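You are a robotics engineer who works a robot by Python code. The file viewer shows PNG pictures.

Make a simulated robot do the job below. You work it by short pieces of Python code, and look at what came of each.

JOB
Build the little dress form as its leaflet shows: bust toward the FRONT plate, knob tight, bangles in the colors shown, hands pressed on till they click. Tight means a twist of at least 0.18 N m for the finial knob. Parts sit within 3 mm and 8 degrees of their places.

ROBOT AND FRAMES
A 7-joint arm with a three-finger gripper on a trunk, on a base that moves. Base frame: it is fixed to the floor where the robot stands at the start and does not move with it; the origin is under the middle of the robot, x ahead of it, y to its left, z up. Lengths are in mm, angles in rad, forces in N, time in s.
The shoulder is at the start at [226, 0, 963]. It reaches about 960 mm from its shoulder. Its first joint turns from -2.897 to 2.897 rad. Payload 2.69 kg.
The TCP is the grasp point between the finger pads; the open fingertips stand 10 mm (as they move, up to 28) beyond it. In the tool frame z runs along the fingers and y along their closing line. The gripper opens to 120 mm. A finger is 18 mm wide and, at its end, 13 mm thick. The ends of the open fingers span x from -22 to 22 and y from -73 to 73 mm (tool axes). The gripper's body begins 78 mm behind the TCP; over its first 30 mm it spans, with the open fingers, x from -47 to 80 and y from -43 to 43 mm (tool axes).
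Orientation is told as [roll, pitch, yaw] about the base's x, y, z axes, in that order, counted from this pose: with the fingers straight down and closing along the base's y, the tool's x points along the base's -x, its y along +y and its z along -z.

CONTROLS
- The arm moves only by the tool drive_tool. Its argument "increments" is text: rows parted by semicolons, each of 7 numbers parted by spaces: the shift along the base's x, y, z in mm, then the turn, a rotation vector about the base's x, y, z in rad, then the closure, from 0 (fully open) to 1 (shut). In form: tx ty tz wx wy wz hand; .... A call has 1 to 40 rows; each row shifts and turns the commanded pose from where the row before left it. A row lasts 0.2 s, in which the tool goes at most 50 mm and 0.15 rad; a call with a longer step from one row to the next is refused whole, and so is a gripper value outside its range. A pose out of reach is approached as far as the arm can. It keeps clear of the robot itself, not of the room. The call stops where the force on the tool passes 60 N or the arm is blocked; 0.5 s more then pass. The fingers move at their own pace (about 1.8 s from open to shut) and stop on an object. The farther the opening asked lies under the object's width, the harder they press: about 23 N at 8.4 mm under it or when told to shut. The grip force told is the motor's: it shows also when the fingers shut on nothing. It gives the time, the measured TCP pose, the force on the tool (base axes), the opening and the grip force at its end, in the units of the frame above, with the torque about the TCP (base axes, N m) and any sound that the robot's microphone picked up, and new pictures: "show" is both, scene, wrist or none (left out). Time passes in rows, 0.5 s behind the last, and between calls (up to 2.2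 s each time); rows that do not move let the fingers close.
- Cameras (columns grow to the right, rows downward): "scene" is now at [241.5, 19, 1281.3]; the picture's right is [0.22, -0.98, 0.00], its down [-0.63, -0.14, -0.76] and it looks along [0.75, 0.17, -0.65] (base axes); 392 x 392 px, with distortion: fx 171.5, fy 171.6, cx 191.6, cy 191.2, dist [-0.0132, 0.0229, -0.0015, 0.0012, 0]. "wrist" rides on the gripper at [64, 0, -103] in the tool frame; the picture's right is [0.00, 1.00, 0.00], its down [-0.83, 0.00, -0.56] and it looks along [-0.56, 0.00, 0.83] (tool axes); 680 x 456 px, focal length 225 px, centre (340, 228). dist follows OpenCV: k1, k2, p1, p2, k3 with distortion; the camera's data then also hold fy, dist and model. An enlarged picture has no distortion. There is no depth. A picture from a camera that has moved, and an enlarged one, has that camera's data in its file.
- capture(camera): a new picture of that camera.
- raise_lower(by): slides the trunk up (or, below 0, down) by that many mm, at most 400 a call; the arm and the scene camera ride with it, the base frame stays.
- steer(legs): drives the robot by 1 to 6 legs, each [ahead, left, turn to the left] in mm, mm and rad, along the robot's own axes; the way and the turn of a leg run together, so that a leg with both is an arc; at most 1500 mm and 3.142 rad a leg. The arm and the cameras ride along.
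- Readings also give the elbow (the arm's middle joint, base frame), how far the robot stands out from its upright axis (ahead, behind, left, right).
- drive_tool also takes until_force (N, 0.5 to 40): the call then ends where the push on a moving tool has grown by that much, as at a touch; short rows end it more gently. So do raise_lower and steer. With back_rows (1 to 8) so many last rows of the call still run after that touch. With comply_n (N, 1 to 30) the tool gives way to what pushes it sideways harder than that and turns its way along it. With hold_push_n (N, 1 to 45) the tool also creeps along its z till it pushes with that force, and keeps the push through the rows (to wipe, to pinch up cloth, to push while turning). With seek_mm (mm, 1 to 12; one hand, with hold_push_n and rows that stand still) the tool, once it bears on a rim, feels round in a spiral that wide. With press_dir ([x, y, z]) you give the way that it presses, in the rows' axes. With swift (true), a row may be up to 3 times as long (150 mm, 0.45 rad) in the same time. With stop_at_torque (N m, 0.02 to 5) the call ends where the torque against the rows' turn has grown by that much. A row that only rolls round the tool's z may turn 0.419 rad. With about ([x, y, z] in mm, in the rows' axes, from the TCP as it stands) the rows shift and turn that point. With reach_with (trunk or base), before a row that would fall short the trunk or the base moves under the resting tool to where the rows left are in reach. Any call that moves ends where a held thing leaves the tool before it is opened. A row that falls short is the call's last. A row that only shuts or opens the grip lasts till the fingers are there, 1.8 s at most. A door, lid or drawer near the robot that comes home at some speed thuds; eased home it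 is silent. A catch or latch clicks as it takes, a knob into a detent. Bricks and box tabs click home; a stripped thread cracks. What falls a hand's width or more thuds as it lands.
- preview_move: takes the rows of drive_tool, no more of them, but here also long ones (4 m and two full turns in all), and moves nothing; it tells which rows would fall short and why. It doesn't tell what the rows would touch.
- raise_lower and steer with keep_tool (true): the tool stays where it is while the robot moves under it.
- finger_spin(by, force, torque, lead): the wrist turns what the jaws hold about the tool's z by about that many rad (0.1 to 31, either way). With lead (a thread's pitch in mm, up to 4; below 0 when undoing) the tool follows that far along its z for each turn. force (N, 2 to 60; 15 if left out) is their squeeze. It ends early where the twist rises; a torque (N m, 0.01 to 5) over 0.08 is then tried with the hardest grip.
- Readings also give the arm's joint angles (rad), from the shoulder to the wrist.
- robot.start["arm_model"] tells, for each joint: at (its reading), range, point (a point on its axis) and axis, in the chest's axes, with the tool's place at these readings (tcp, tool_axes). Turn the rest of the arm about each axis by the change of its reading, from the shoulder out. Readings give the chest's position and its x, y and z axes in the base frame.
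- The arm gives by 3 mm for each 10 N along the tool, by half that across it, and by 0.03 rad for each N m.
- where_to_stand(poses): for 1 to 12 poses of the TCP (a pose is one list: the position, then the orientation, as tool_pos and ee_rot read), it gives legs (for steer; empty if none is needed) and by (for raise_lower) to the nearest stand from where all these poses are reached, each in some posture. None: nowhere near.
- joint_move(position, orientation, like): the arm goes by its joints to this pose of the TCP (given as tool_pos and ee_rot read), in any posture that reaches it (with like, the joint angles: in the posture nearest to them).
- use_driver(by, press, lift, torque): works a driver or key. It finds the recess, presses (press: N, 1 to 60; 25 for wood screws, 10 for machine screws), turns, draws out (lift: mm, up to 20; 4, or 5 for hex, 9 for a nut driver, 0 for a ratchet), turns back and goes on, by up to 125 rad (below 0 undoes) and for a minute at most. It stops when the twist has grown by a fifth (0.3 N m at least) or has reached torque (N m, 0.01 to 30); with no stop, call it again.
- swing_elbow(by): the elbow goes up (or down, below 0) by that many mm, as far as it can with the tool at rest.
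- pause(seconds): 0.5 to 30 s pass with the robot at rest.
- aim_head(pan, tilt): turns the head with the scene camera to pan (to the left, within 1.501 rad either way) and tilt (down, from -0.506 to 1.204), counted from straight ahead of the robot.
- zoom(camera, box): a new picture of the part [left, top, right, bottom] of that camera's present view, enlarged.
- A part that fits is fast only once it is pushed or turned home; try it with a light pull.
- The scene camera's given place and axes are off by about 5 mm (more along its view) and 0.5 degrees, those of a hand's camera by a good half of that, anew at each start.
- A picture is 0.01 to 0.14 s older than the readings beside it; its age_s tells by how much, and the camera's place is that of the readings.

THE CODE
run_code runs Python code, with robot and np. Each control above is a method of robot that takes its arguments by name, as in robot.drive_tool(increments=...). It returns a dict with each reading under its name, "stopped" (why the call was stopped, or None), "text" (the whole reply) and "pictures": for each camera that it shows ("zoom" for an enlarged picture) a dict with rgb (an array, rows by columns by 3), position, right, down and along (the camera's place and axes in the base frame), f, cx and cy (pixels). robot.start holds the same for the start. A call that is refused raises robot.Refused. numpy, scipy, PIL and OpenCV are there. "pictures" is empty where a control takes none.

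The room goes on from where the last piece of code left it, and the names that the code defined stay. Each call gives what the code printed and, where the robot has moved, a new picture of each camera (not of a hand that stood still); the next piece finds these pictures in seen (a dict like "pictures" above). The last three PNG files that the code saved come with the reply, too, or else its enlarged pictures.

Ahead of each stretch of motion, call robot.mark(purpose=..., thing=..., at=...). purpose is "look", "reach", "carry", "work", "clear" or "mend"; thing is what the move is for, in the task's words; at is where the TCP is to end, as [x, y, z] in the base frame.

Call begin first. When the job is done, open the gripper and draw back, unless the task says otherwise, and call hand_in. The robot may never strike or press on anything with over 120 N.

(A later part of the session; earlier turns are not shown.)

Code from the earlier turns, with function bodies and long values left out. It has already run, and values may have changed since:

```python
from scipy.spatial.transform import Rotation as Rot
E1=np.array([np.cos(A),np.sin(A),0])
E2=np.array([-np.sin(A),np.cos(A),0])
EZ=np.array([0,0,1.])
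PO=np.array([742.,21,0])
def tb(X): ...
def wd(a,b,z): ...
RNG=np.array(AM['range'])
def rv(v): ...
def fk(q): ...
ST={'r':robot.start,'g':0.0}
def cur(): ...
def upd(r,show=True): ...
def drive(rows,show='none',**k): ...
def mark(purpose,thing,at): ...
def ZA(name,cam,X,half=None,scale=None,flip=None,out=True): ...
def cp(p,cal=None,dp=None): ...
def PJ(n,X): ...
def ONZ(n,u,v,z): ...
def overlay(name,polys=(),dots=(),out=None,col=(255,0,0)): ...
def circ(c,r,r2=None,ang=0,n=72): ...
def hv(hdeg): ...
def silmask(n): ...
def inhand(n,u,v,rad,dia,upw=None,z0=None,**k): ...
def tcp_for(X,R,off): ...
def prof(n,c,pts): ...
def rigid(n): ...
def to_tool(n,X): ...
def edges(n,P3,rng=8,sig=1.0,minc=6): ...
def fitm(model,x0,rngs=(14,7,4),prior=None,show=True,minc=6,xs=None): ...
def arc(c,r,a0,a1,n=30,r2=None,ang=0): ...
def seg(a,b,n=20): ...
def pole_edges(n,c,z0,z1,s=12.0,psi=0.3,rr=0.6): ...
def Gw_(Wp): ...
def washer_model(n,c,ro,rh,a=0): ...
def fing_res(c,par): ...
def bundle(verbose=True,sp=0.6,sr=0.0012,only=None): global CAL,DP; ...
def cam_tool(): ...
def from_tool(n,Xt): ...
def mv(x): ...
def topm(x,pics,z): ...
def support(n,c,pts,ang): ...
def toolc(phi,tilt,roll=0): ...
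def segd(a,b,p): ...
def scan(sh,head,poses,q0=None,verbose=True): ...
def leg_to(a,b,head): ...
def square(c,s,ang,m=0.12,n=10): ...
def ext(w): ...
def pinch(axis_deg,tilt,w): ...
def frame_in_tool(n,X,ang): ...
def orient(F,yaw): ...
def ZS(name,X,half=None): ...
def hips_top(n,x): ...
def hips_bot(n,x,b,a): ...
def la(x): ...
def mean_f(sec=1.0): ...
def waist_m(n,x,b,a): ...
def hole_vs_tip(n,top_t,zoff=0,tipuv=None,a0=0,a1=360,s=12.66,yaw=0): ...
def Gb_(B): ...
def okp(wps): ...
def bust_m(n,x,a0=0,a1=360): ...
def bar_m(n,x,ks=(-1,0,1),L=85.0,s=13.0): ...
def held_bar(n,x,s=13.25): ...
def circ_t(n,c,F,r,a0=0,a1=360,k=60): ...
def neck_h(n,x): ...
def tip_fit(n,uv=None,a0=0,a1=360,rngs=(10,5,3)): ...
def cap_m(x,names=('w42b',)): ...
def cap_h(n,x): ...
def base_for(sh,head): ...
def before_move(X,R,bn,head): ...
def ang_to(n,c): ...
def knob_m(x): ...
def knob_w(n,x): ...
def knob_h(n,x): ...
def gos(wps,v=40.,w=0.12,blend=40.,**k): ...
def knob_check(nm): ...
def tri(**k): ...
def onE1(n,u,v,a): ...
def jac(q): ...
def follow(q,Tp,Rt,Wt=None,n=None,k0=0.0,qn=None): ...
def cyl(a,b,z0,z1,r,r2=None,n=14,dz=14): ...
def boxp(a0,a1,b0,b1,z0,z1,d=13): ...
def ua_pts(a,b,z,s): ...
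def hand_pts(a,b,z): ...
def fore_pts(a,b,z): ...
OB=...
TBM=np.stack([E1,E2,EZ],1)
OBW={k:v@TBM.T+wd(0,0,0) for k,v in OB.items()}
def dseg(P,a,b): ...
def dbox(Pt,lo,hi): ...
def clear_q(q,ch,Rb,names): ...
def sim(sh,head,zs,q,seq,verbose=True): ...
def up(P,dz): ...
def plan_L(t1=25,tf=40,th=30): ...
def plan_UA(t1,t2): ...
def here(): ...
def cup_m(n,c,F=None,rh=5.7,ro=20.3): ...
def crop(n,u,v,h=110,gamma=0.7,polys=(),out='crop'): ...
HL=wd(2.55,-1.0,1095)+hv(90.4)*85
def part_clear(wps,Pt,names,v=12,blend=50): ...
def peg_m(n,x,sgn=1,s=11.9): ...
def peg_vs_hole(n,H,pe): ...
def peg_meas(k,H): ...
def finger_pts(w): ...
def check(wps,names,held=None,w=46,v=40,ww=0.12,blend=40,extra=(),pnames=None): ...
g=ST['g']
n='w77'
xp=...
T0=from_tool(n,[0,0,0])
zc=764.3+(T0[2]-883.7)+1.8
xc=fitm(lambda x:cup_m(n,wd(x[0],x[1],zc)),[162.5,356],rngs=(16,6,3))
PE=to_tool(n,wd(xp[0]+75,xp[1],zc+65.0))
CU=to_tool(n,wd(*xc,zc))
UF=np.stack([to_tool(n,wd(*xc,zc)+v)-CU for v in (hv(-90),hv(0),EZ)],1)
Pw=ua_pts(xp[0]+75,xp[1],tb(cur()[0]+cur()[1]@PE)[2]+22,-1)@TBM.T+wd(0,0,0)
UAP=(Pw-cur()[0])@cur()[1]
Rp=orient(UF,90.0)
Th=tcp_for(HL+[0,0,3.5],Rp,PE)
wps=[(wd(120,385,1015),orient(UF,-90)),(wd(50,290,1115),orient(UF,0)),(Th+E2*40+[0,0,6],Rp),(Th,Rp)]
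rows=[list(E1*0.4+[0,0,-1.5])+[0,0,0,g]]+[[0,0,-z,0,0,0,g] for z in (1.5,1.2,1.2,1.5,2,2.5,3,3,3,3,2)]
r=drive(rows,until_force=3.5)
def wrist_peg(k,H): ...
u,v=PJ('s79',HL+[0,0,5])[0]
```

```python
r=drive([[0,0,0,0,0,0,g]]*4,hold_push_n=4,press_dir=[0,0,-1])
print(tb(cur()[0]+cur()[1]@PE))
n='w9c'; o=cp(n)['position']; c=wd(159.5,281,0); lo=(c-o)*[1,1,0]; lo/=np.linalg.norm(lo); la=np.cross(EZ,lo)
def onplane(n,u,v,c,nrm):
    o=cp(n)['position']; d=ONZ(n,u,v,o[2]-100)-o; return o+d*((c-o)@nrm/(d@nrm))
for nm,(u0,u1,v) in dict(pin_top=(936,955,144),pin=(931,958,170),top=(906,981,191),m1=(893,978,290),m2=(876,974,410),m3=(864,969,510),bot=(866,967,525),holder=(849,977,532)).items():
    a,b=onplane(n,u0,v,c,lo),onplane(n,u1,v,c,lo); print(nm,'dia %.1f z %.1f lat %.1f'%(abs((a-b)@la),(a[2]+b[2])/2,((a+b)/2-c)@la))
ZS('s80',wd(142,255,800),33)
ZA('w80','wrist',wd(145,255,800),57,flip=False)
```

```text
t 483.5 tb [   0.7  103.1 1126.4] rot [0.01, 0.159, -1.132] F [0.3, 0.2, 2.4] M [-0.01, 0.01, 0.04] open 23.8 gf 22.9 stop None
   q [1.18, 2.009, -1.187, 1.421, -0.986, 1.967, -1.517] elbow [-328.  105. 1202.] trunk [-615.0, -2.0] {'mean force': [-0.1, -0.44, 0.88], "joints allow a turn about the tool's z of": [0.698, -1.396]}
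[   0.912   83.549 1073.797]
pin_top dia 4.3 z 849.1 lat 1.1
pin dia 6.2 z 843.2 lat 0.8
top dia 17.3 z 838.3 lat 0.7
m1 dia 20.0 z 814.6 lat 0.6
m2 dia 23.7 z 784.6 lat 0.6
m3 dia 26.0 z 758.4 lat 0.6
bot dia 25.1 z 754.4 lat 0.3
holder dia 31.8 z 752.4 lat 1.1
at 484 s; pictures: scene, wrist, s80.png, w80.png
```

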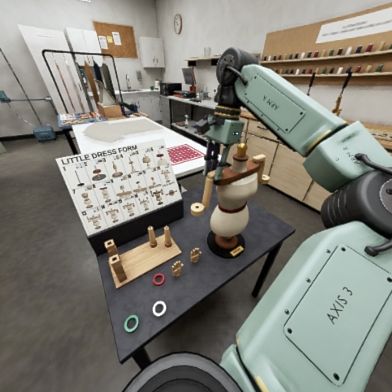

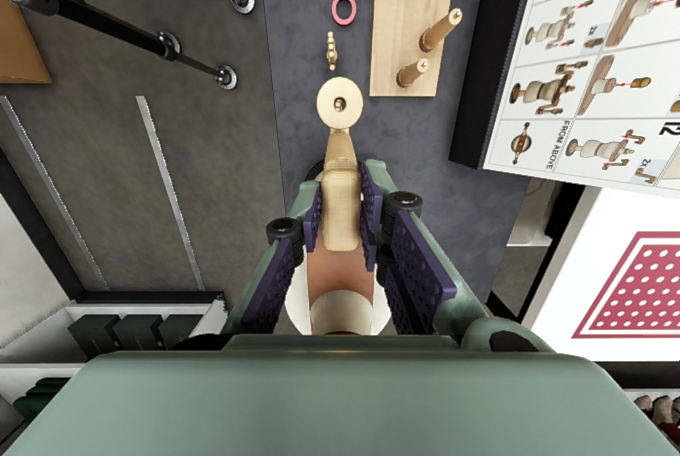

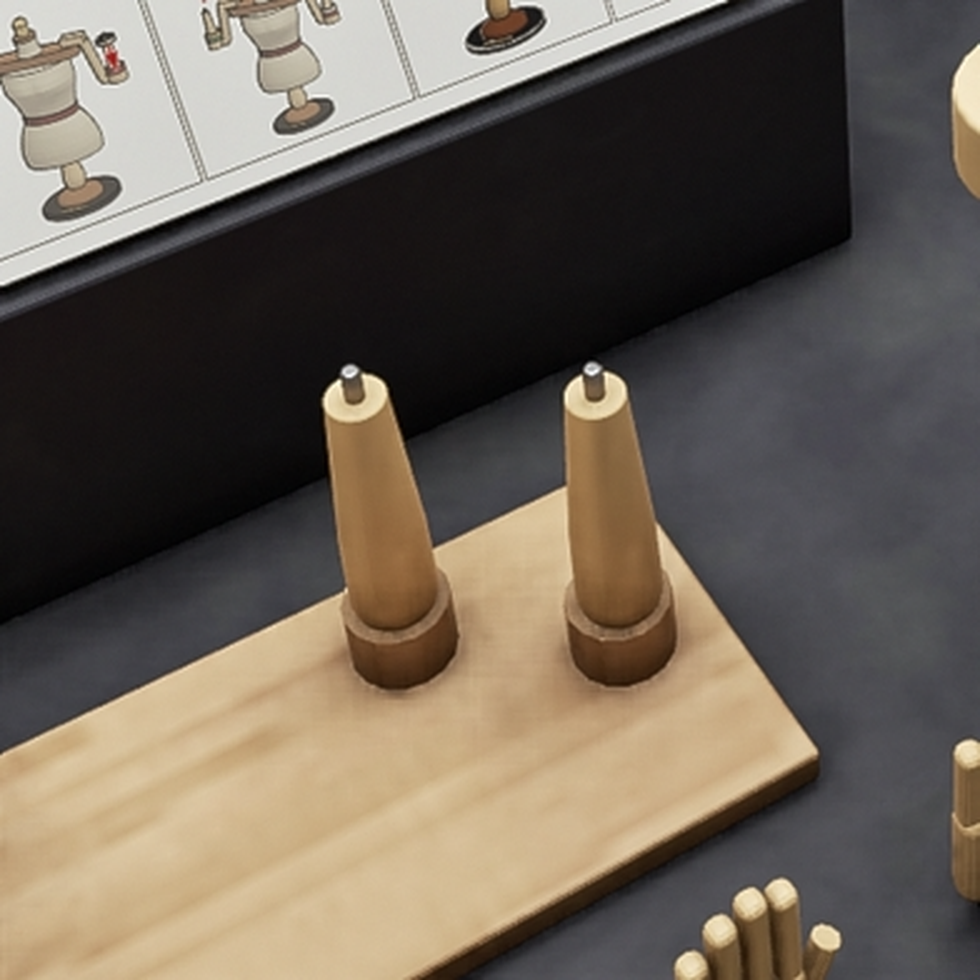

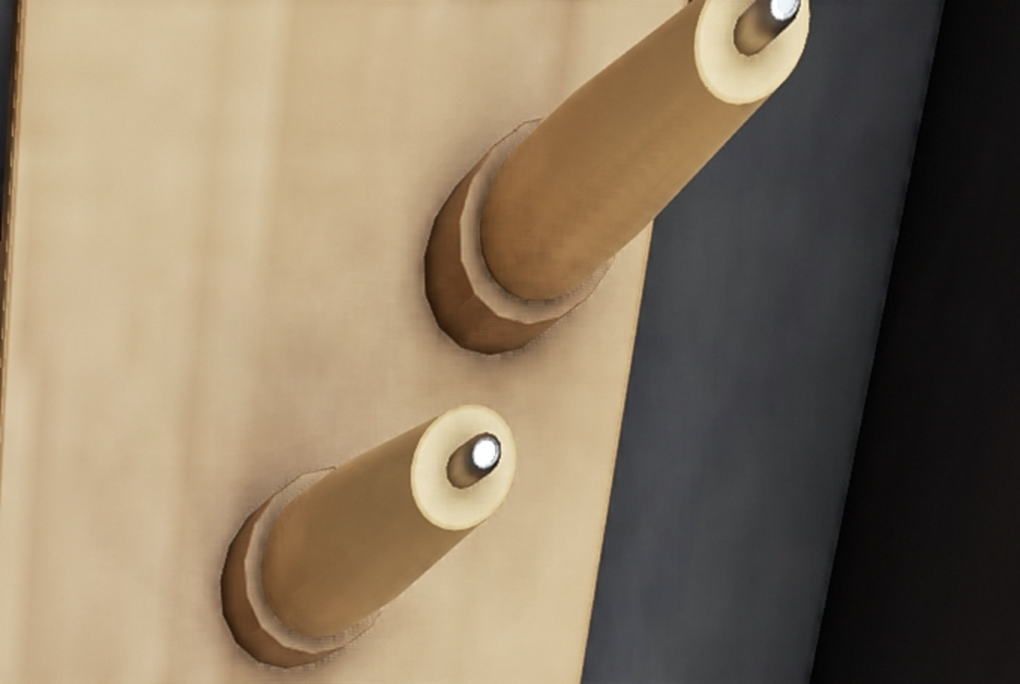

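```python
print(tri(w80=(463,467),s80=(595,397)),tri(w80=(752,35),s80=(354,397)))
fB=fitm(lambda x:[('w80',circ(wd(x[0],x[1],x[2]),x[3]))]+[('s80',arc(wd(x[0],x[1],x[2]),x[3],30,330,40))],[127,225,838.5,8.7],rngs=(14,6,3),show=False)
fA=fitm(lambda x:[('w80',circ(wd(x[0],x[1],x[2]),x[3]))]+[('s80',arc(wd(x[0],x[1],x[2]),x[3],30,330,40))],[163,281,838.5,8.7],rngs=(14,6,3),show=False)
def ua_pts2(a,b,z,s):
    P=[boxp(a-12,a+12,b-s*10.5,b+s*42,z+1,z+21,6)]+[cyl(a,b+s*(36+10*k/17),z+3-k*6,z+3-k*6+0.5,11.7,n=14) for k in range(18)]+[cyl(a,b+s*80,z-108,z-86,20.5,n=20,dz=7)]
    return np.vstack(P)
def setob(k,P): OB[k]=P; OBW[k]=P@TBM.T+wd(0,0,0)
setob('uaR',ua_pts2(3.1,-86,1095,-1)); setob('uaL',ua_pts2(2,84,1095,1))
setob('fA',fore_pts(fA[0],fA[1],751)); setob('fB',fore_pts(fB[0],fB[1],751))
def finger_clear(T,R,w,names):
    e=ext(w); best=(1e9,'')
    for nm in names:
        Pt=(OBW[nm]-T)@R
        for k,lo,hi in (('one',(-9,-w/2-13,-22),(9,-w/2,e)),('two',(-22,w/2,-22),(22,w/2+13,e)),('k1',(-11.5,-w/2-19,-38),(11.5,-w/2-2,-20)),('k2',(-24.5,w/2+2,-38),(24.5,w/2+19,-20)),('l1',(-9,-max(w/2+16,40),-78),(9,-min(w/2+2,22),-38)),('l2',(-22,min(w/2+2,22),-78),(22,max(w/2+16,40),-38))):
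            best=min(best,(round(dbox(Pt,lo,hi),1),k+'/'+nm))
    return best
sh_,hd,zs,q=here()
for side,cb,cands in (('R',-166,((10,45),(0,45),(20,50),(-90,14),(-80,15),(-10,40))),('L',164,((-90,30),(-60,30),(-45,30),(-70,30)))):
  for phi,tl in cands:
    Rq=toolc(phi,tl); Tq=wd(2.7,cb,1009+66)-Rq[:,2]*11
    print(side,phi,tl,'fingers',finger_clear(Tq,Rq,33,['ua'+side]))
    pre=[(wd(-20,300,1100),toolc(-45,30)),(wd(-125,150,1060),Rq),(wd(-110,-130,1100),Rq)] if side=='R' else [(wd(50,300,1100),toolc(0,20))]
    q1,_=sim(sh_,hd,zs,q,[('pre',pre,['torso'])],False)
    sim(sh_,hd,zs,q1,[('hover',[(Tq+[0,0,23],Rq),(Tq,Rq)],['torso','uaR','uaL'])])
```

```text
(array([125.7, 226. , 837.8]), [0.2, 0.2]) (array([161.6, 281.1, 838.1]), [0.3, 0.3])
fit [125.65 225.89 838.38   8.49] sd [0.07 0.04 0.2  0.02] med res 0.31 n 112
fit [161.04 281.18 838.55   8.65] sd [0.08 0.05 0.15 0.03] med res 0.29 n 84
R 10 45 fingers (np.float64(-1.2), 'one/uaR')
  hover     err    0 arm  153 fore/uaR      hand   57 body/uaR      [ 1.19  1.58 -0.78  0.9  -1.45  1.68 -0.82] elbow [-340.   64. 1064.]
R 0 45 fingers (np.float64(-0.4), 'one/uaR')
  hover     err    0 arm  151 fore/uaR      hand   52 body/uaR      [ 1.27  1.53 -0.81  1.1  -1.51  1.58 -0.59] elbow [-366.   63. 1047.]
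R 20 50 fingers (np.float64(-1.6), 'one/uaR')
  hover     err    0 arm  147 fore/torso    hand   65 body/uaR      [ 1.11  1.62 -0.74  0.65 -1.38  1.77 -1.08] elbow [-312.   67. 1080.]
R -90 14 fingers (np.float64(7.3), 'k2/uaR')
  hover     err    0 arm   57 fore/torso    hand   39 body/uaR      [ 0.99  1.98 -1.48  0.78 -1.55  1.78  0.94] elbow [-260.  105. 1183.]
R -80 15 fingers (np.float64(12.0), 'k1/uaR')
  hover     err    0 arm   63 fore/torso    hand   38 body/uaR      [ 1.04  1.96 -1.41  0.85 -1.57  1.76  0.8 ] elbow [-277.   99. 1178.]
R -10 40 fingers (np.float64(-0.1), 'k1/uaR')
  hover     err    0 arm  145 fore/uaR      hand   45 body/uaR      [ 1.29  1.57 -0.88  1.18 -1.59  1.56 -0.36] elbow [-373.   64. 1060.]
L -90 30 fingers (np.float64(10.3), 'two/uaL')
  hover     err    0 arm  150 fore/uaL      hand   77 body/uaL      [ 1.16  2.14 -1.19  1.99 -1.37  1.89  2.02] elbow [-319.  128. 1243.]
L -60 30 fingers (np.float64(-1.6), 'two/uaL')
  hover     err    0 arm  166 fore/uaL      hand   69 body/uaL      [ 1.4   2.15 -1.08  2.13 -1.36  1.58  1.5 ] elbow [-391.  133. 1247.]
L -45 30 fingers (np.float64(-5.7), 'two/uaL')
  hover     err    0 arm  164 fore/uaL      hand   63 body/uaL      [ 1.52  2.15 -1.05  2.16 -1.3   1.41  1.2 ] elbow [-427.  142. 1249.]
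L -70 30 fingers (np.float64(1.6), 'two/uaL')
  hover     err    0 arm  164 fore/uaL      hand   72 body/uaL      [ 1.31  2.14 -1.11  2.09 -1.38  1.7   1.68] elbow [-366.  129. 1246.]
at 484 s; pictures: none, as the robot has not moved
```

```python
T,R=cur(); S=['torso','leaflet','posts','uaR','uaL']
for phi in (-85,-60,-40):
  for tl in (15,18):
    Rf=toolc(phi,tl); Tg=wd(fB[0],fB[1],751+66)-Rf[:,2]*11; Rq=toolc(-80,tl); Tq=wd(2.7,-166,1009+66)-Rq[:,2]*11
    print(phi,tl,finger_clear(Tg,Rf,40,['fA']),finger_clear(Tq,Rq,33,['uaR']))
    sim(sh_,hd,zs,q,[('pick',[(T+[0,0,40],R),(wd(40,250,1130),toolc(20,10)),(wd(120,270,960),Rf),(Tg+[0,0,65],Rf),(Tg,Rf),(Tg+[0,0,30],Rf)],S+['fA']),
       ('place',[(wd(60,290,1000),Rf),(wd(-110,220,1060),Rq),(wd(-130,100,1070),Rq),(wd(-110,-160,1110),Rq),(Tq+[0,0,23],Rq),(Tq,Rq)],S)])
```

```text
-85 15 (np.float64(21.5), 'k1/fA') (np.float64(12.0), 'k1/uaR')
  pick      err    0 arm   23 fore/uaL      hand   45 body/fA       [ 0.75  2.02 -1.8   1.85 -1.42  1.37  2.1 ] elbow [-190.  135. 1188.]
  place     err    0 arm   43 fore/uaL      hand   38 body/uaR      [ 1.03  1.92 -1.34  0.85 -1.64  1.79  0.8 ] elbow [-274.   95. 1169.]
-85 18 (np.float64(19.8), 'k1/fA') (np.float64(9.4), 'k1/uaR')
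  pick      err    0 arm   28 fore/uaL      hand   42 body/fA       [ 0.74  2.02 -1.81  1.87 -1.46  1.4   2.14] elbow [-185.  138. 1187.]
  place     err    0 arm   48 fore/uaL      hand   35 body/uaR      [ 1.07  1.91 -1.32  0.95 -1.68  1.77  0.85] elbow [-288.   91. 1166.]
-60 15 (np.float64(12.1), 'k1/fA') (np.float64(12.0), 'k1/uaR')
  pick      err    0 arm   26 fore/uaL      hand   49 body/fA       [ 0.83  2.03 -1.77  1.94 -1.47  1.26  1.7 ] elbow [-215.  124. 1190.]
  place     err    0 arm   45 fore/uaL      hand   38 body/uaR      [ 1.04  1.96 -1.41  0.85 -1.57  1.76  0.8 ] elbow [-277.   99. 1178.]
-60 18 (np.float64(10.9), 'k1/fA') (np.float64(9.4), 'k1/uaR')
  pick      err    0 arm   32 fore/uaL      hand   48 body/fA       [ 0.83  2.03 -1.77  1.97 -1.53  1.27  1.75] elbow [-214.  125. 1191.]
  place     err    0 arm   51 fore/uaL      hand   35 body/uaR      [ 1.08  1.95 -1.39  0.95 -1.61  1.73  0.85] elbow [-291.   95. 1176.]
-40 15 (np.float64(15.9), 'k1/fA') (np.float64(12.0), 'k1/uaR')
  pick      err    0 arm   24 fore/uaL      hand   55 wrist/uaL     [ 0.9   2.03 -1.76  1.98 -1.47  1.16  1.34] elbow [-235.  117. 1192.]
  place     err    0 arm   42 fore/uaL      hand   38 body/uaR      [ 1.04  1.98 -1.47  0.85 -1.51  1.73  0.8 ] elbow [-278.  101. 1184.]
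-40 18 (np.float64(15.8), 'k1/fA') (np.float64(9.4), 'k1/uaR')
  pick      err    0 arm   27 fore/uaL      hand   54 wrist/uaL     [ 0.91  2.03 -1.75  2.02 -1.54  1.15  1.4 ] elbow [-238.  116. 1192.]
  place     err    0 arm   49 fore/uaL      hand   35 body/uaR      [ 1.08  1.98 -1.44  0.95 -1.55  1.7   0.85] elbow [-292.   98. 1184.]
at 484 s; pictures: none, as the robot has not moved
```

```python
mark('clear','upper arm, left (step 12)',T+[0,0,40])
r=drive([[0,0,0,0,0,0,0.62]]); assert r['opening']>42
ZS('s81',HL+[0,0,-25],36)
T,R=cur(); tl=17; Rf=toolc(-60,tl); Tg=wd(fB[0],fB[1],751+66)-Rf[:,2]*11; Tpre=Tg+[0,0,65]
wps=[(T+[0,0,34]+E2*14,None,0.62),(wd(50,255,1120),toolc(20,10)),(wd(112,255,980),Rf),(Tpre,Rf,0.64)]
check(wps,S+['fA','fB'],extra=[(Tg,Rf)],v=36,ww=0.13)
```

```text
t 484.7 tb [   0.8  104.  1126.2] rot [0.004, 0.161, -1.134] F [-0.5, -0.1, -0.2] M [0.01, -0.02, 0.01] open 45.0 gf 0.0 stop None
   q [1.176, 2.007, -1.192, 1.415, -0.984, 1.972, -1.517] elbow [-324.  102. 1201.] trunk [-615.0, -2.0] {'mean force': [-0.03, -0.11, 1.63], "joints allow a turn about the tool's z of": [0.698, -1.396]}
  path      err    0 arm   29 fore/uaL      hand   48 body/fA       [ 0.82  1.97 -1.81  1.97 -1.58  1.25  1.77] elbow [-207.  118. 1171.]
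  fingers [6, 10, 11, 14, 17, 16, 15, 15, 16, 16, 16, 17, 19, 21, 24, 27, 30, 33, 36, 39, 43, 45, 48, 51, 54, 57, 61, 64, 68, 70, 73, 76, 79, 81, 83, 84, 85, 84, 81, 78, 75, 73, 71, 68, 66, 65, 63, 62, 62, 61, 61, 61, 62, 63, 64, 65, 66, 68, 70, 71, 73, 75, 75, 75, 76, 76, 77, 77, 76, 76, 76, 76, 71, 61, 51, 41, 31, 27, 25]
  every row is in reach
at 485 s; pictures: scene, wrist, s81.png
```

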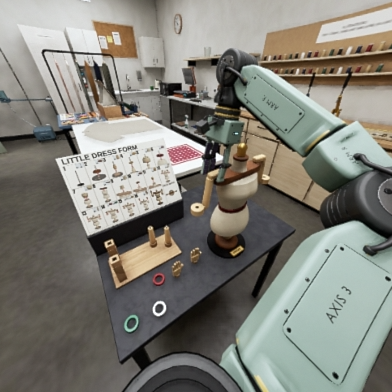

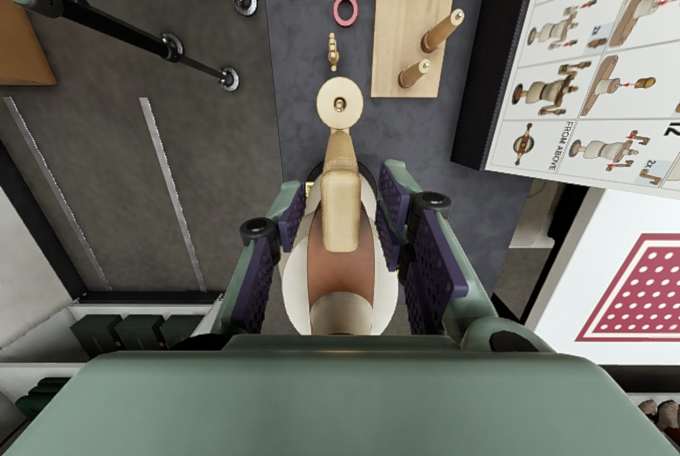

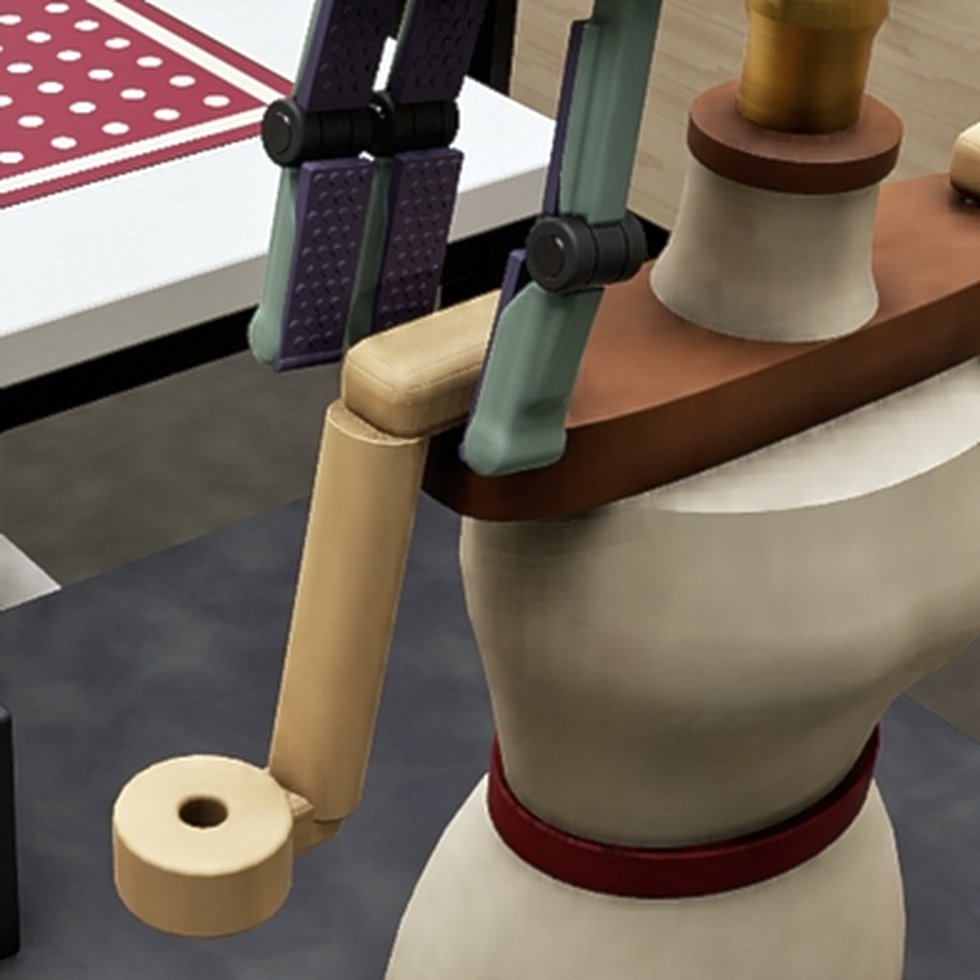

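```python
ZA('w81','wrist',wd(2,164,1009),57,flip=False,out=False)
cl=fitm(lambda x:cup_m('w81',wd(x[0],x[1],x[2]))+cup_m('s81',wd(x[0],x[1],x[2])),[2,164,1009],rngs=(20,8,3),show=False)
cr=fitm(lambda x:[(n_,P) for n_,P in cup_m('s70',wd(x[0],-166.2,x[1]))[:1]],[3,1009],rngs=(20,8,3),show=False)
mark('reach','forearm, right (step 13)',Tpre)
r=gos(wps,v=36,w=0.13,blend=40)
n='w82'; ZA(n,'wrist',wd(fB[0],fB[1],800),90,flip=False,out=False)
def fore_m(n,top,bot):
    an=ang_to(n,tb(bot)); return [(n,circ(top,8.6,n=40)),(n,arc(bot,15.8,an-70,an+70,30))]
xf=fitm(lambda x:[(n,circ(wd(x[0],x[1],838.5),x[2],n=40))],[fB[0],fB[1],8.6],rngs=(20,8,3))
print(tb(cur()[0]),tb(from_tool(n,[0,0,0])))
sh_,hd,zs,q=here(); sim(sh_,hd,zs,q,[('down',[(Tg,Rf)],S+['fA'])]);
```

```text
fit [   1.5   164.92 1009.51] sd [0.02 0.02 0.09] med res 0.57 n 138
fit [   3.22 1010.49] sd [0.17 0.12] med res 0.86 n 73
t 490.2 tb [126.  228.7 891.4] rot [0.01, 0.292, 2.538] F [0.6, 0.9, 0.3] M [-0.03, -0.01, 0.05] open 43.2 gf 0.0 stop None
   q [0.864, 1.834, -1.545, 1.936, -1.604, 1.545, 1.695] elbow [-216.  102. 1133.] trunk [-615.0, -2.0] {"joints allow a turn about the tool's z of": [1.222, -4.712]}
fit [125.32 225.06   8.44] sd [0.04 0.05 0.03] med res 0.24 n 37
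[125.952 228.697 891.4  ] [125.387 226.446 891.063]
  down      err    0 arm   10 fore/uaL      hand   48 body/fA       [ 0.86  1.76 -1.66  1.97 -1.72  1.47  1.75] elbow [-212.   95. 1101.]
at 490 s; pictures: scene, wrist, w82.png
```

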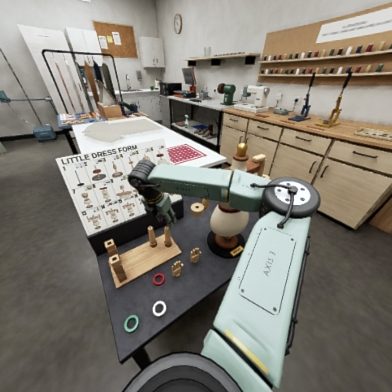

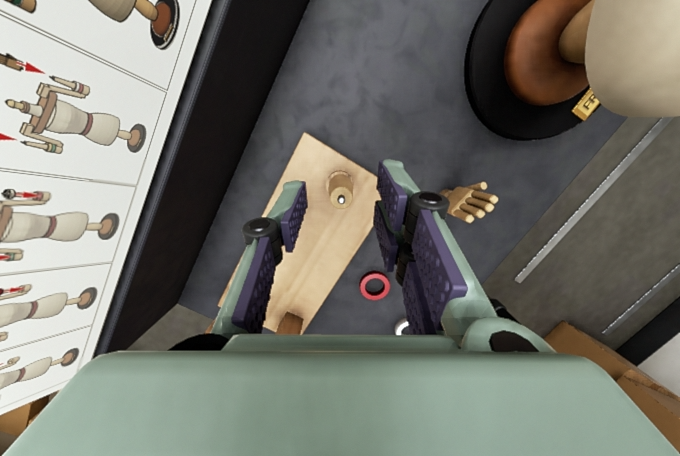

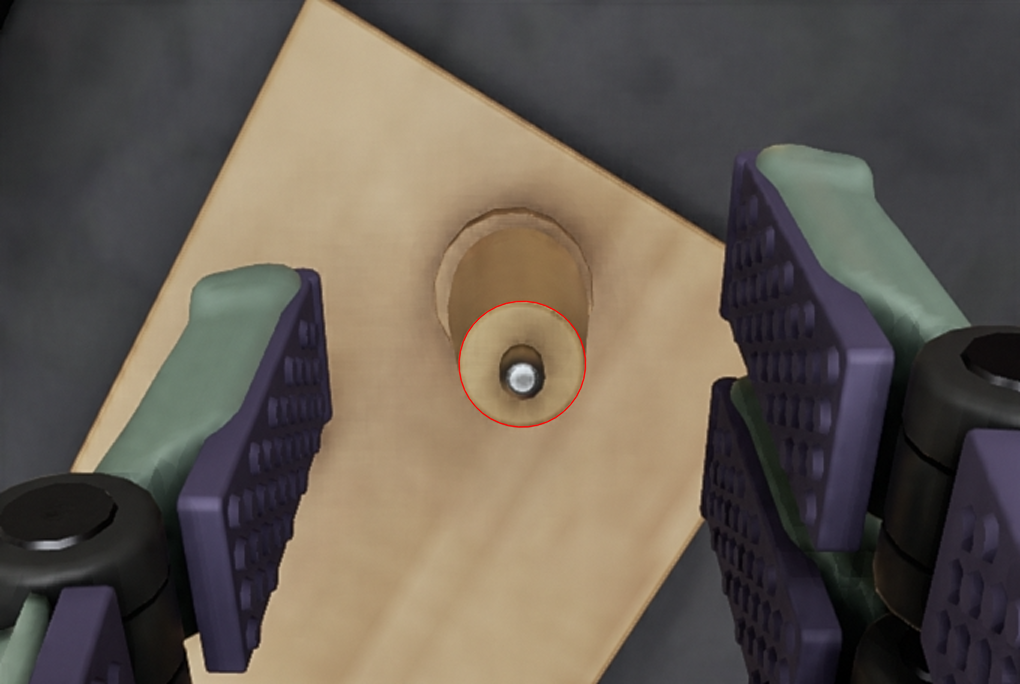

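```python
def swing(q,by):
    q=np.array(q,float); p0,R0,pts,_=jac(q); z1=pts[3][2]+by
    for i in range(200):
        p,R,pts,J=jac(q); J=J.copy(); J[:3]/=300
        if (pts[3][2]-z1)*np.sign(by)>=0: break
        nv=np.linalg.svd(J)[2][-1]
        if (fk(q+1e-3*nv)[2][3][2]-pts[3][2])*by<0: nv=-nv
        e=np.r_[(p0-p)/300,Rot.from_matrix(R0@R.T).as_rotvec()]; qn=q+0.015*nv+np.linalg.pinv(J)@e
        if (qn>RNG[:,1]).any() or (qn<RNG[:,0]).any(): break
        q=qn
    return q
for by in (50,90,120):
    print(by); sim(sh_,hd,zs,swing(q,by),[('down',[(Tg,Rf)],S+['fA'])])
```

```text
50
  down      err    0 arm   26 fore/uaL      hand   48 body/fA       [ 0.83  1.92 -1.77  1.97 -1.62  1.3   1.77] elbow [-209.  111. 1155.]
90
  down      err    0 arm   35 fore/uaL      hand   48 body/fA       [ 0.79  2.06 -1.88  1.97 -1.52  1.17  1.77] elbow [-204.  132. 1196.]
120
  down      err    0 arm   37 fore/uaL      hand   48 body/fA       [ 0.78  2.08 -1.9   1.97 -1.51  1.14  1.77] elbow [-203.  137. 1203.]
at 490 s; pictures: none, as the robot has not moved
```

```python
r=upd(robot.swing_elbow(by=85))
n='w83'; ZA(n,'wrist',wd(fB[0],fB[1],800),90,flip=False,out=False)
xf=fitm(lambda x:[(n,circ(wd(x[0],x[1],838.5),8.45,n=40))],list(xf[:2]),rngs=(20,8,3),show=False)
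T,R=cur(); Tc=from_tool(n,[0,0,0]); print(tb(T),tb(Tc))
Tg=wd(xf[0],xf[1],817)-Rf[:,2]*11+(T-Tc)*0.7
sh_,hd,zs,q=here(); _,o_=sim(sh_,hd,zs,q,[('down',[(Tg,Rf)],S+['fA'])]); assert o_[0,0]>25
mark('reach','forearm, right (step 13)',Tg)
r=gos([(Tg,Rf,0.68)],v=24)
n='w84'; ZA(n,'wrist',wd(fB[0],fB[1],805),70,flip=False,out=False)
xf=fitm(lambda x:[(n,circ(wd(x[0],x[1],x[2]),8.45,n=40))],[xf[0],xf[1],838.5],rngs=(25,8,3))
print(to_tool(n,wd(*xf)),to_tool(n,wd(xf[0],xf[1],817)))
```

```text
t 491.2 tb [125.8 229.1 891.8] rot [0.008, 0.294, 2.538] F [0.0, -0.6, -0.3] M [-0.01, -0.04, 0.01] open 43.2 gf 0.0 stop None
   q [0.848, 2.093, -1.728, 1.936, -1.424, 1.288, 1.681] elbow [-222.  138. 1212.] trunk [-615.0, -2.0] {}
fit [124.35 227.03] sd [0.05 0.05] med res 0.65 n 37
[125.807 229.096 891.8  ] [124.69  228.009 892.375]
  down      err    0 arm   34 fore/uaL      hand   48 body/fA       [ 0.81  2.01 -1.84  1.97 -1.55  1.21  1.77] elbow [-206.  127. 1182.]
t 492.6 tb [123.3 229.3 826.6] rot [0.001, 0.297, 2.535] F [0.4, -0.7, -0.2] M [0.0, -0.02, 0.03] open 38.7 gf 0.0 stop None
   q [0.843, 1.873, -1.737, 1.974, -1.651, 1.353, 1.765] elbow [-214.  106. 1140.] trunk [-615.0, -2.0] {"joints allow a turn about the tool's z of": [1.222, -4.712]}
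fit [124.87 227.16 839.44] sd [0.03 0.04 0.18] med res 0.32 n 39
[  6.465  -0.173 -10.48 ] [-0.065 -0.228 10.99 ]
at 493 s; pictures: scene, wrist, w84.png
```

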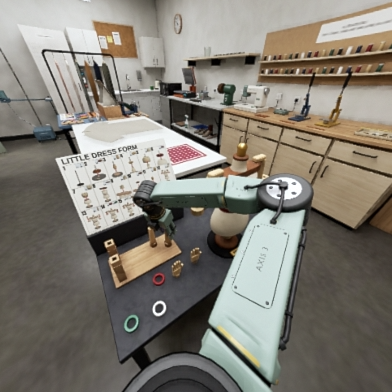

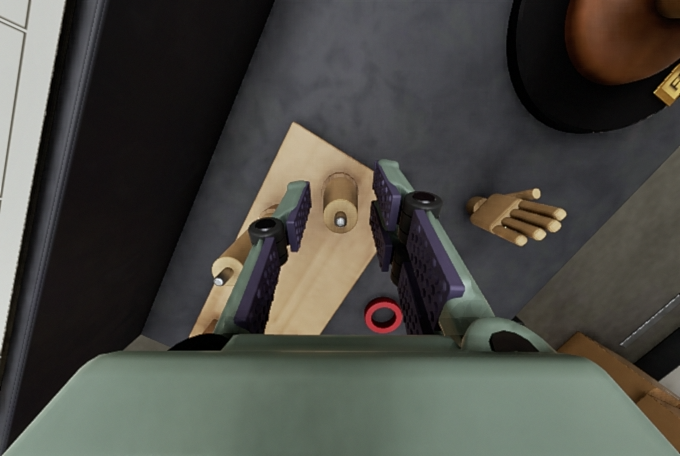

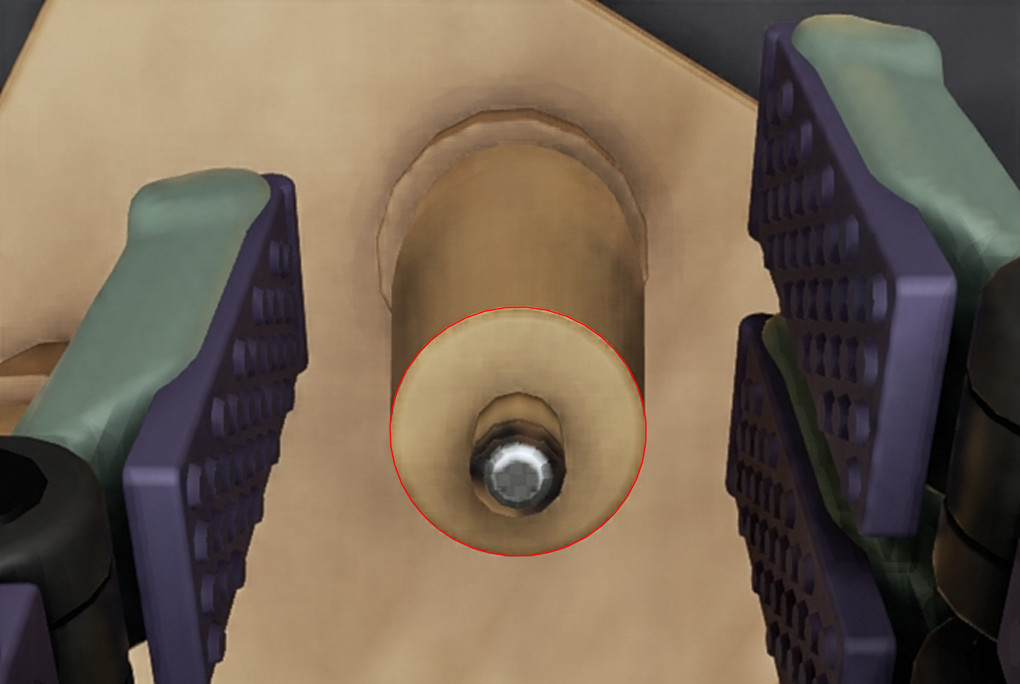

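```python
r=drive([[0,0,0,0,0,0,0.92]]); g=ST['g']; assert r['gripper_force']>18
n='w85'; ZA(n,'wrist',wd(fB[0],fB[1],805),70,flip=False,out=False)
xf=fitm(lambda x:[(n,circ(wd(x[0],x[1],x[2]),8.45,n=40))],list(xf),rngs=(25,8,3),show=False)
FT,FF=frame_in_tool(n,wd(*xf),-60); print(FT)
def fore_h(n,x):
    F=rv([x[3],x[4],0])@FF; c=FT+x[:3]
    return [(n,circ_t(n,c,F,8.45,k=40)),(n,circ_t(n,c-F[:,2]*86,F,x[5],-60,60,30))]
xa=fitm(lambda x:fore_h(n,x),[0,0,0,0,0,12.5],rngs=(12,6,3),xs=[1,1,1,.02,.02,1],minc=2,prior=lambda x:[(x[5]-12.5)/0.05]); print(xa.round(3))
mark('carry','forearm, right (step 13)',wd(2.7,-163,1086))
r=drive([[0,0,z,0,0,0,g] for z in (1.5,2.5,3,4,5,5,5,4)],until_force=2.5)
n='w86'; ZA(n,'wrist',cur()[0]+wd(fB[0],fB[1],805)-wd(123.3,229.3,826.6),70,flip=False,out=False)
xb_=fitm(lambda x:fore_h(n,x),xa,rngs=(12,6,3),xs=[1,1,1,.02,.02,1],minc=2,prior=lambda x:[(x[5]-12.5)/0.05]); print(xb_.round(3))
ZS('s86',cur()[0]+[0,0,-60],33)
```

```text
t 493.3 tb [123.2 229.3 826.5] rot [0.0, 0.296, 2.525] F [-0.2, 0.4, -0.4] M [0.03, 0.01, 0.02] open 22.8 gf 22.9 stop None
   q [0.841, 1.874, -1.738, 1.972, -1.651, 1.354, 1.773] elbow [-214.  106. 1140.] trunk [-615.0, -2.0] {'mean force': [-0.17, 0.22, 0.16], "joints allow a turn about the tool's z of": [1.222, -4.712]}
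fit [123.58 225.13 839.92] sd [0.03 0.05 0.18] med res 0.4 n 40
[  6.512   0.534 -10.94 ]
fit [-0.03  0.01  0.07  0.01 -0.01 13.36] sd [0.09 0.02 0.14 0.   0.   0.12] med res 0.29 n 71
[-0.032  0.011  0.07   0.009 -0.012 13.362]
t 495.3 tb [122.7 228.9 856.2] rot [0.0, 0.296, 2.525] F [0.2, -0.4, -0.5] M [-0.01, 0.03, 0.0] open 22.8 gf 22.7 stop None
   q [0.855, 1.911, -1.686, 1.967, -1.593, 1.386, 1.747] elbow [-217.  108. 1155.] trunk [-615.0, -2.0] {"joints allow a turn about the tool's z of": [1.222, -4.712]}
fit [ 0.01  0.01  0.05  0.01 -0.01 13.23] sd [0.09 0.02 0.14 0.   0.   0.13] med res 0.29 n 71
[ 0.012  0.014  0.052  0.008 -0.011 13.234]
at 495 s; pictures: scene, wrist, w85.png, w86.png, s86.png
```

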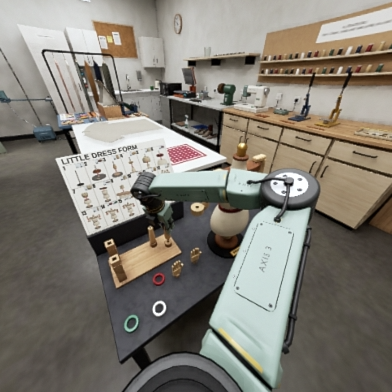

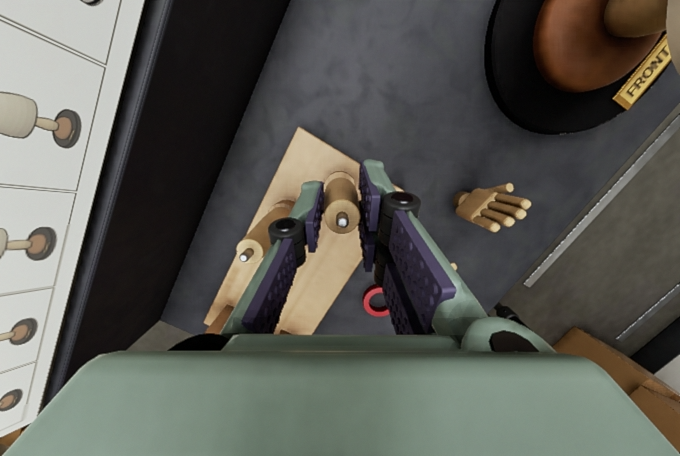

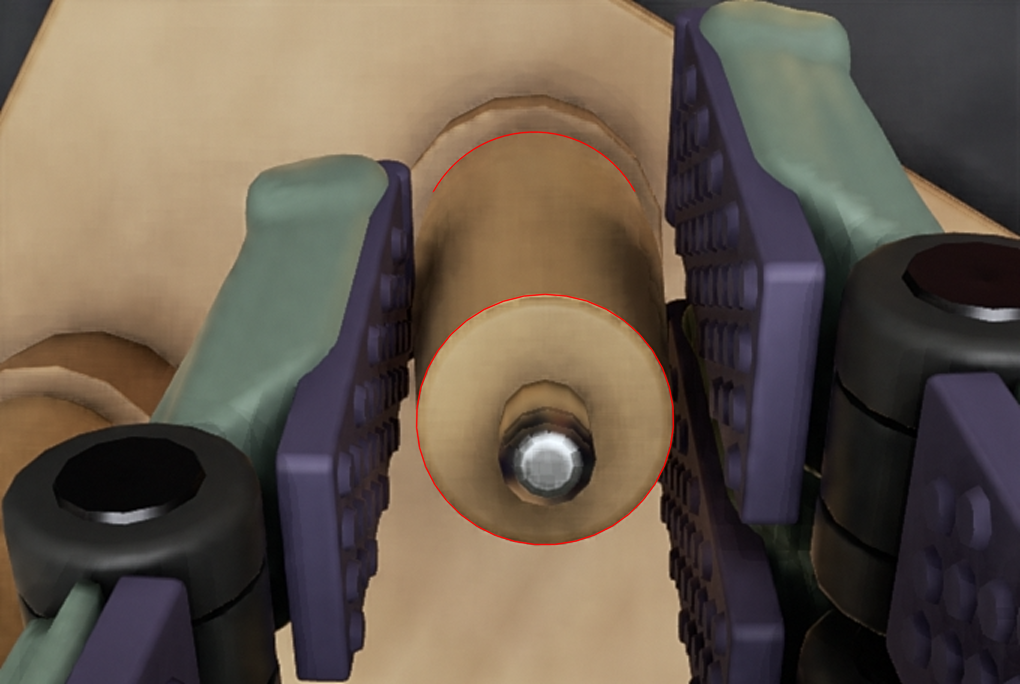

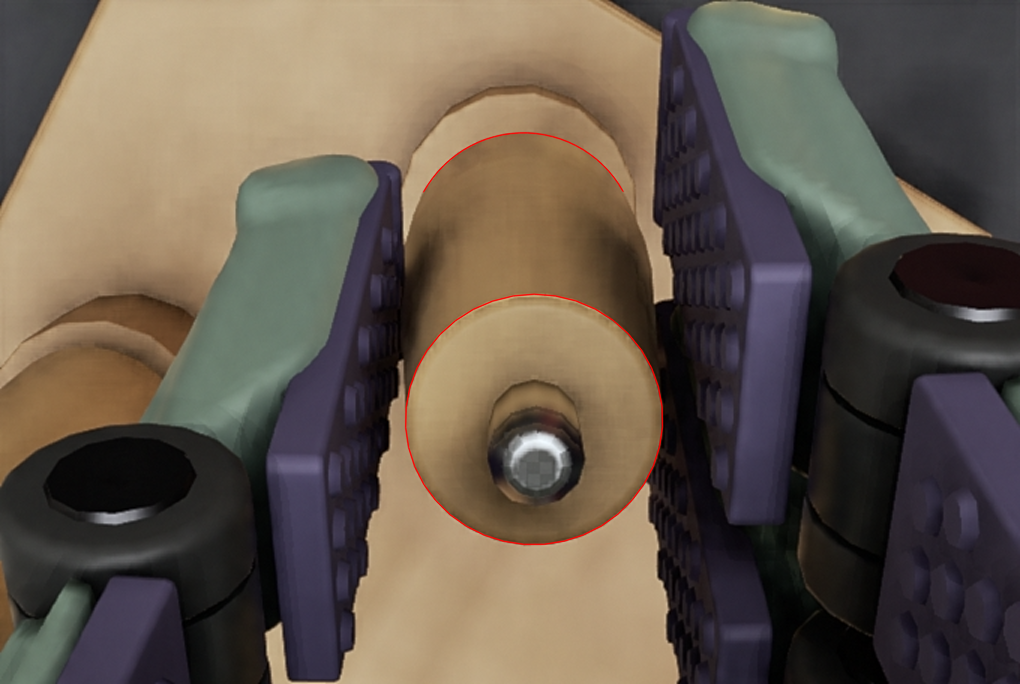

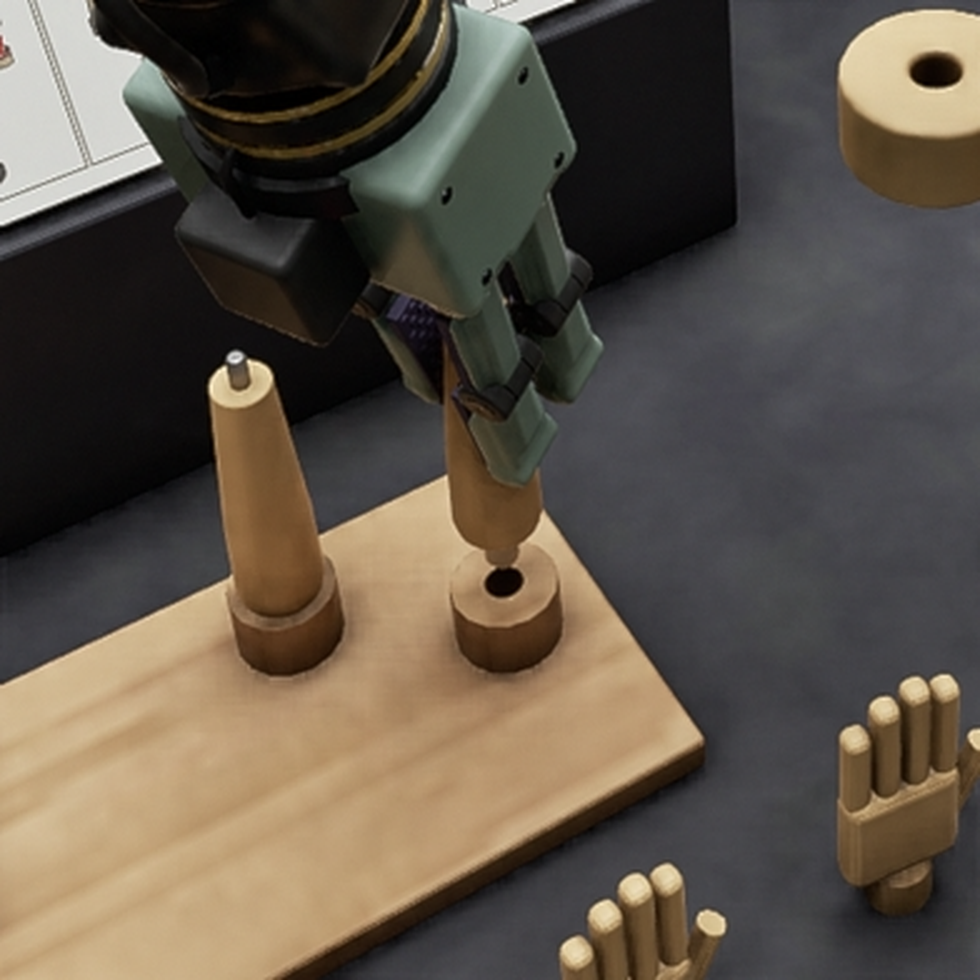

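```python
def fore_geom(n,xf,phi):
    top=wd(*xf); zb=xf[2]-87.3; an=ang_to(n,np.array(xf))
    xh=fitm(lambda x:[(n,arc(wd(x[0],x[1],zb-20),15.8,an-35,an+35,20)),(n,arc(wd(x[0],x[1],zb),15.8,an+45,an+65,8)),(n,arc(wd(x[0],x[1],zb),15.8,an-65,an-45,8))],list(xf[:2]),rngs=(12,6,3),minc=2)
    base=wd(xh[0],xh[1],zb); ax=(top-base)/np.linalg.norm(top-base); print('axis',tb(PO+ax).round(4))
    ex=hv(phi)-ax*(hv(phi)@ax); ex/=np.linalg.norm(ex); o=to_tool(n,base)
    return o,np.stack([to_tool(n,base+v)-o for v in (ex,np.cross(ax,ex),ax)],1)
FB,FF2=fore_geom('w85',xf,-60); print(FB,FT-(rv([xa[3],xa[4],0])@FF)[:,2]*87.3)
n='s86'
xh=fitm(lambda x:[(n,circ(wd(x[0],x[1],751),x[2],n=30))],list(tb(ONZ(n,505,582,751))[:2])+[5.5],rngs=(6,3),show=False)
o=cp(n)['position']; c=wd(xh[0],xh[1],0); lo=(c-o)*[1,1,0]; lo/=np.linalg.norm(lo)
print('peg end front',tb(onplane(n,503,569,c-lo*4,lo)),'body front',tb(onplane(n,498,548,c-lo*12,lo)))
cf=crop(n,500,560,70,0.8)
CR=wd(3.2,-166.3,1009.8); CL=wd(1.6,164.7,1009.5)
```

```text
fit [124.53 226.15] sd [0.07 0.05] med res 0.67 n 33
axis [-0.011 -0.012  1.   ]
[-19.503  -0.99   72.392] [-20.079  -0.363  72.207]
fit [127.27 225.56   5.48] sd [0.1  0.1  0.07] med res 0.39 n 31
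peg end front [123.488 226.865 761.848] body front [116.275 230.388 780.926]
at 495 s; pictures: w85.png, crop.png
```

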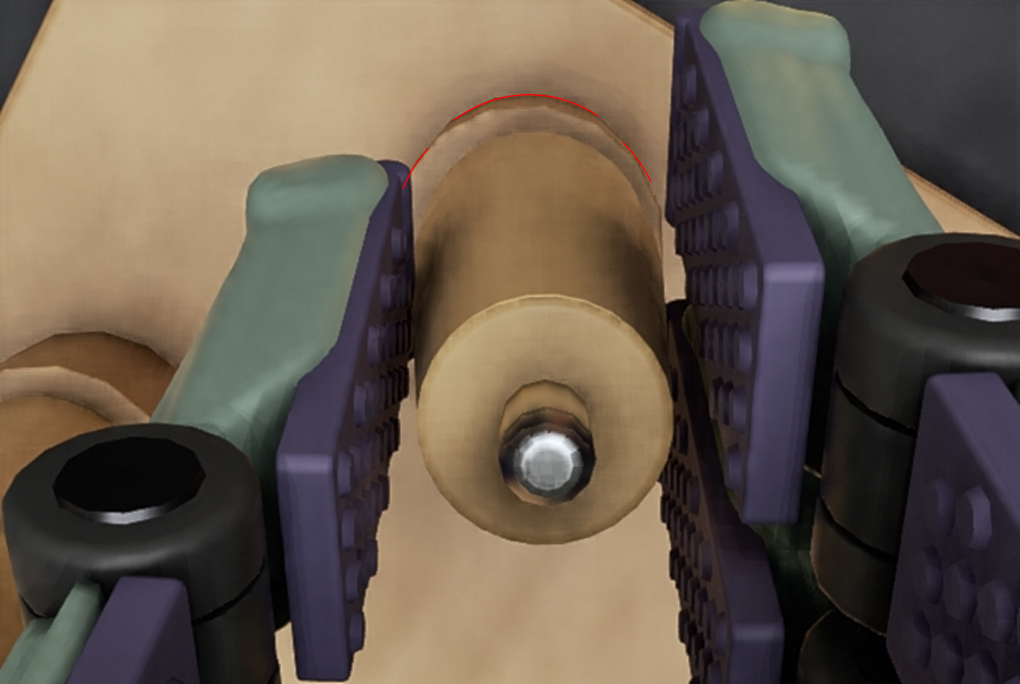

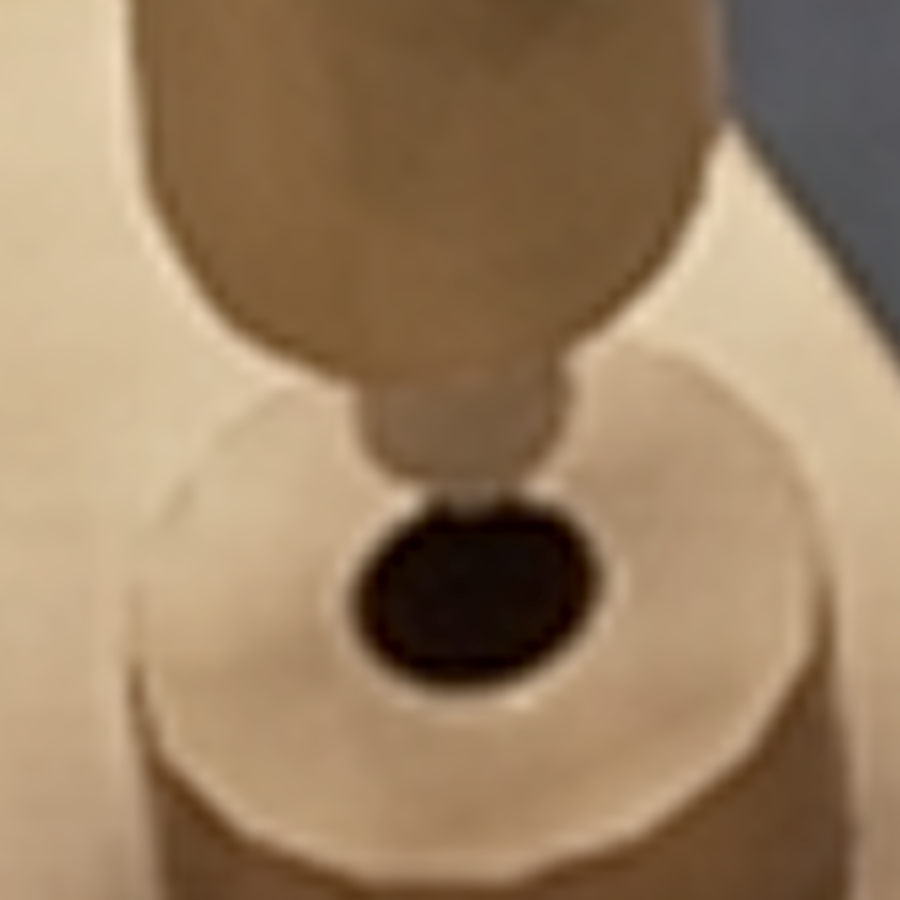

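```python
FB=(FB+FT-(rv([xa[3],xa[4],0])@FF)[:,2]*87.3)/2
ax=(FT-FB)/np.linalg.norm(FT-FB); ex=FF2[:,0]-ax*(FF2[:,0]@ax); ex/=np.linalg.norm(ex); FF2=np.stack([ex,np.cross(ax,ex),ax],1)
PE=FB-ax*19.5
Rq=rv(E1*0.02)@orient(FF2,-80); Th=tcp_for(CR+[0,0,4],Rq,PE); print(tb(Th))
FOP=np.array([FB+ax*h+r_*(ex*np.cos(a)+FF2[:,1]*np.sin(a)) for h,r_ in ((-19.5,5),(0,13),(25,13),(55,11),(87,9),(98,3)) for a in np.arange(0,6.28,0.785)])
wps=[(wd(100,270,985),Rf),(wd(-105,255,1040),Rq),(wd(-135,100,1060),Rq),(wd(-115,-165,1112),Rq),(Th+[0,0,8]-E1*25,Rq),(Th,Rq)]
check(wps,S+['fA'],held=FOP,w=23,v=36,blend=55,extra=[(Th-[0,0,24],Rq)])
```

```text
[   3.046 -165.257 1108.244]
  path      err    0 arm   38 fore/uaL      hand   35 body/uaR      [ 1.03  1.93 -1.37  0.86 -1.64  1.77  0.8 ] elbow [-276.   98. 1171.]
  fingers [29, 29, 30, 34, 41, 47, 55, 65, 75, 84, 83, 80, 77, 73, 69, 62, 56, 50, 46, 44, 44, 47, 50, 55, 60, 67, 72, 74, 75, 76, 77, 77, 77, 76, 76, 76, 77, 79, 83, 87, 83, 80, 75, 69, 63, 57, 52, 49, 44, 42, 40, 38, 39, 39, 41, 41, 45, 47, 52, 58, 63, 70, 75, 75, 75, 74, 68, 62, 55, 47, 38, 31, 25, 23, 22, 20, 16, 15]
  held [16, 24, 35, 37, 35, 34, 35, 40, 44, 50, 57, 65, 75, 84, 92, 86, 80, 74, 70, 67, 66, 65, 66, 68, 72, 76, 81, 84, 87, 89, 90, 91, 91, 91, 90, 90, 90, 90, 93, 97, 100, 95, 89, 84, 77, 72, 68, 64, 60, 57, 55, 52, 51, 52, 52, 54, 57, 59, 64, 70, 75, 80, 87, 89, 89, 84, 78, 71, 63, 55, 44, 33, 22, 14, 11, 9, 6, 7]
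  every row is in reach
at 495 s; pictures: scene, wrist
```

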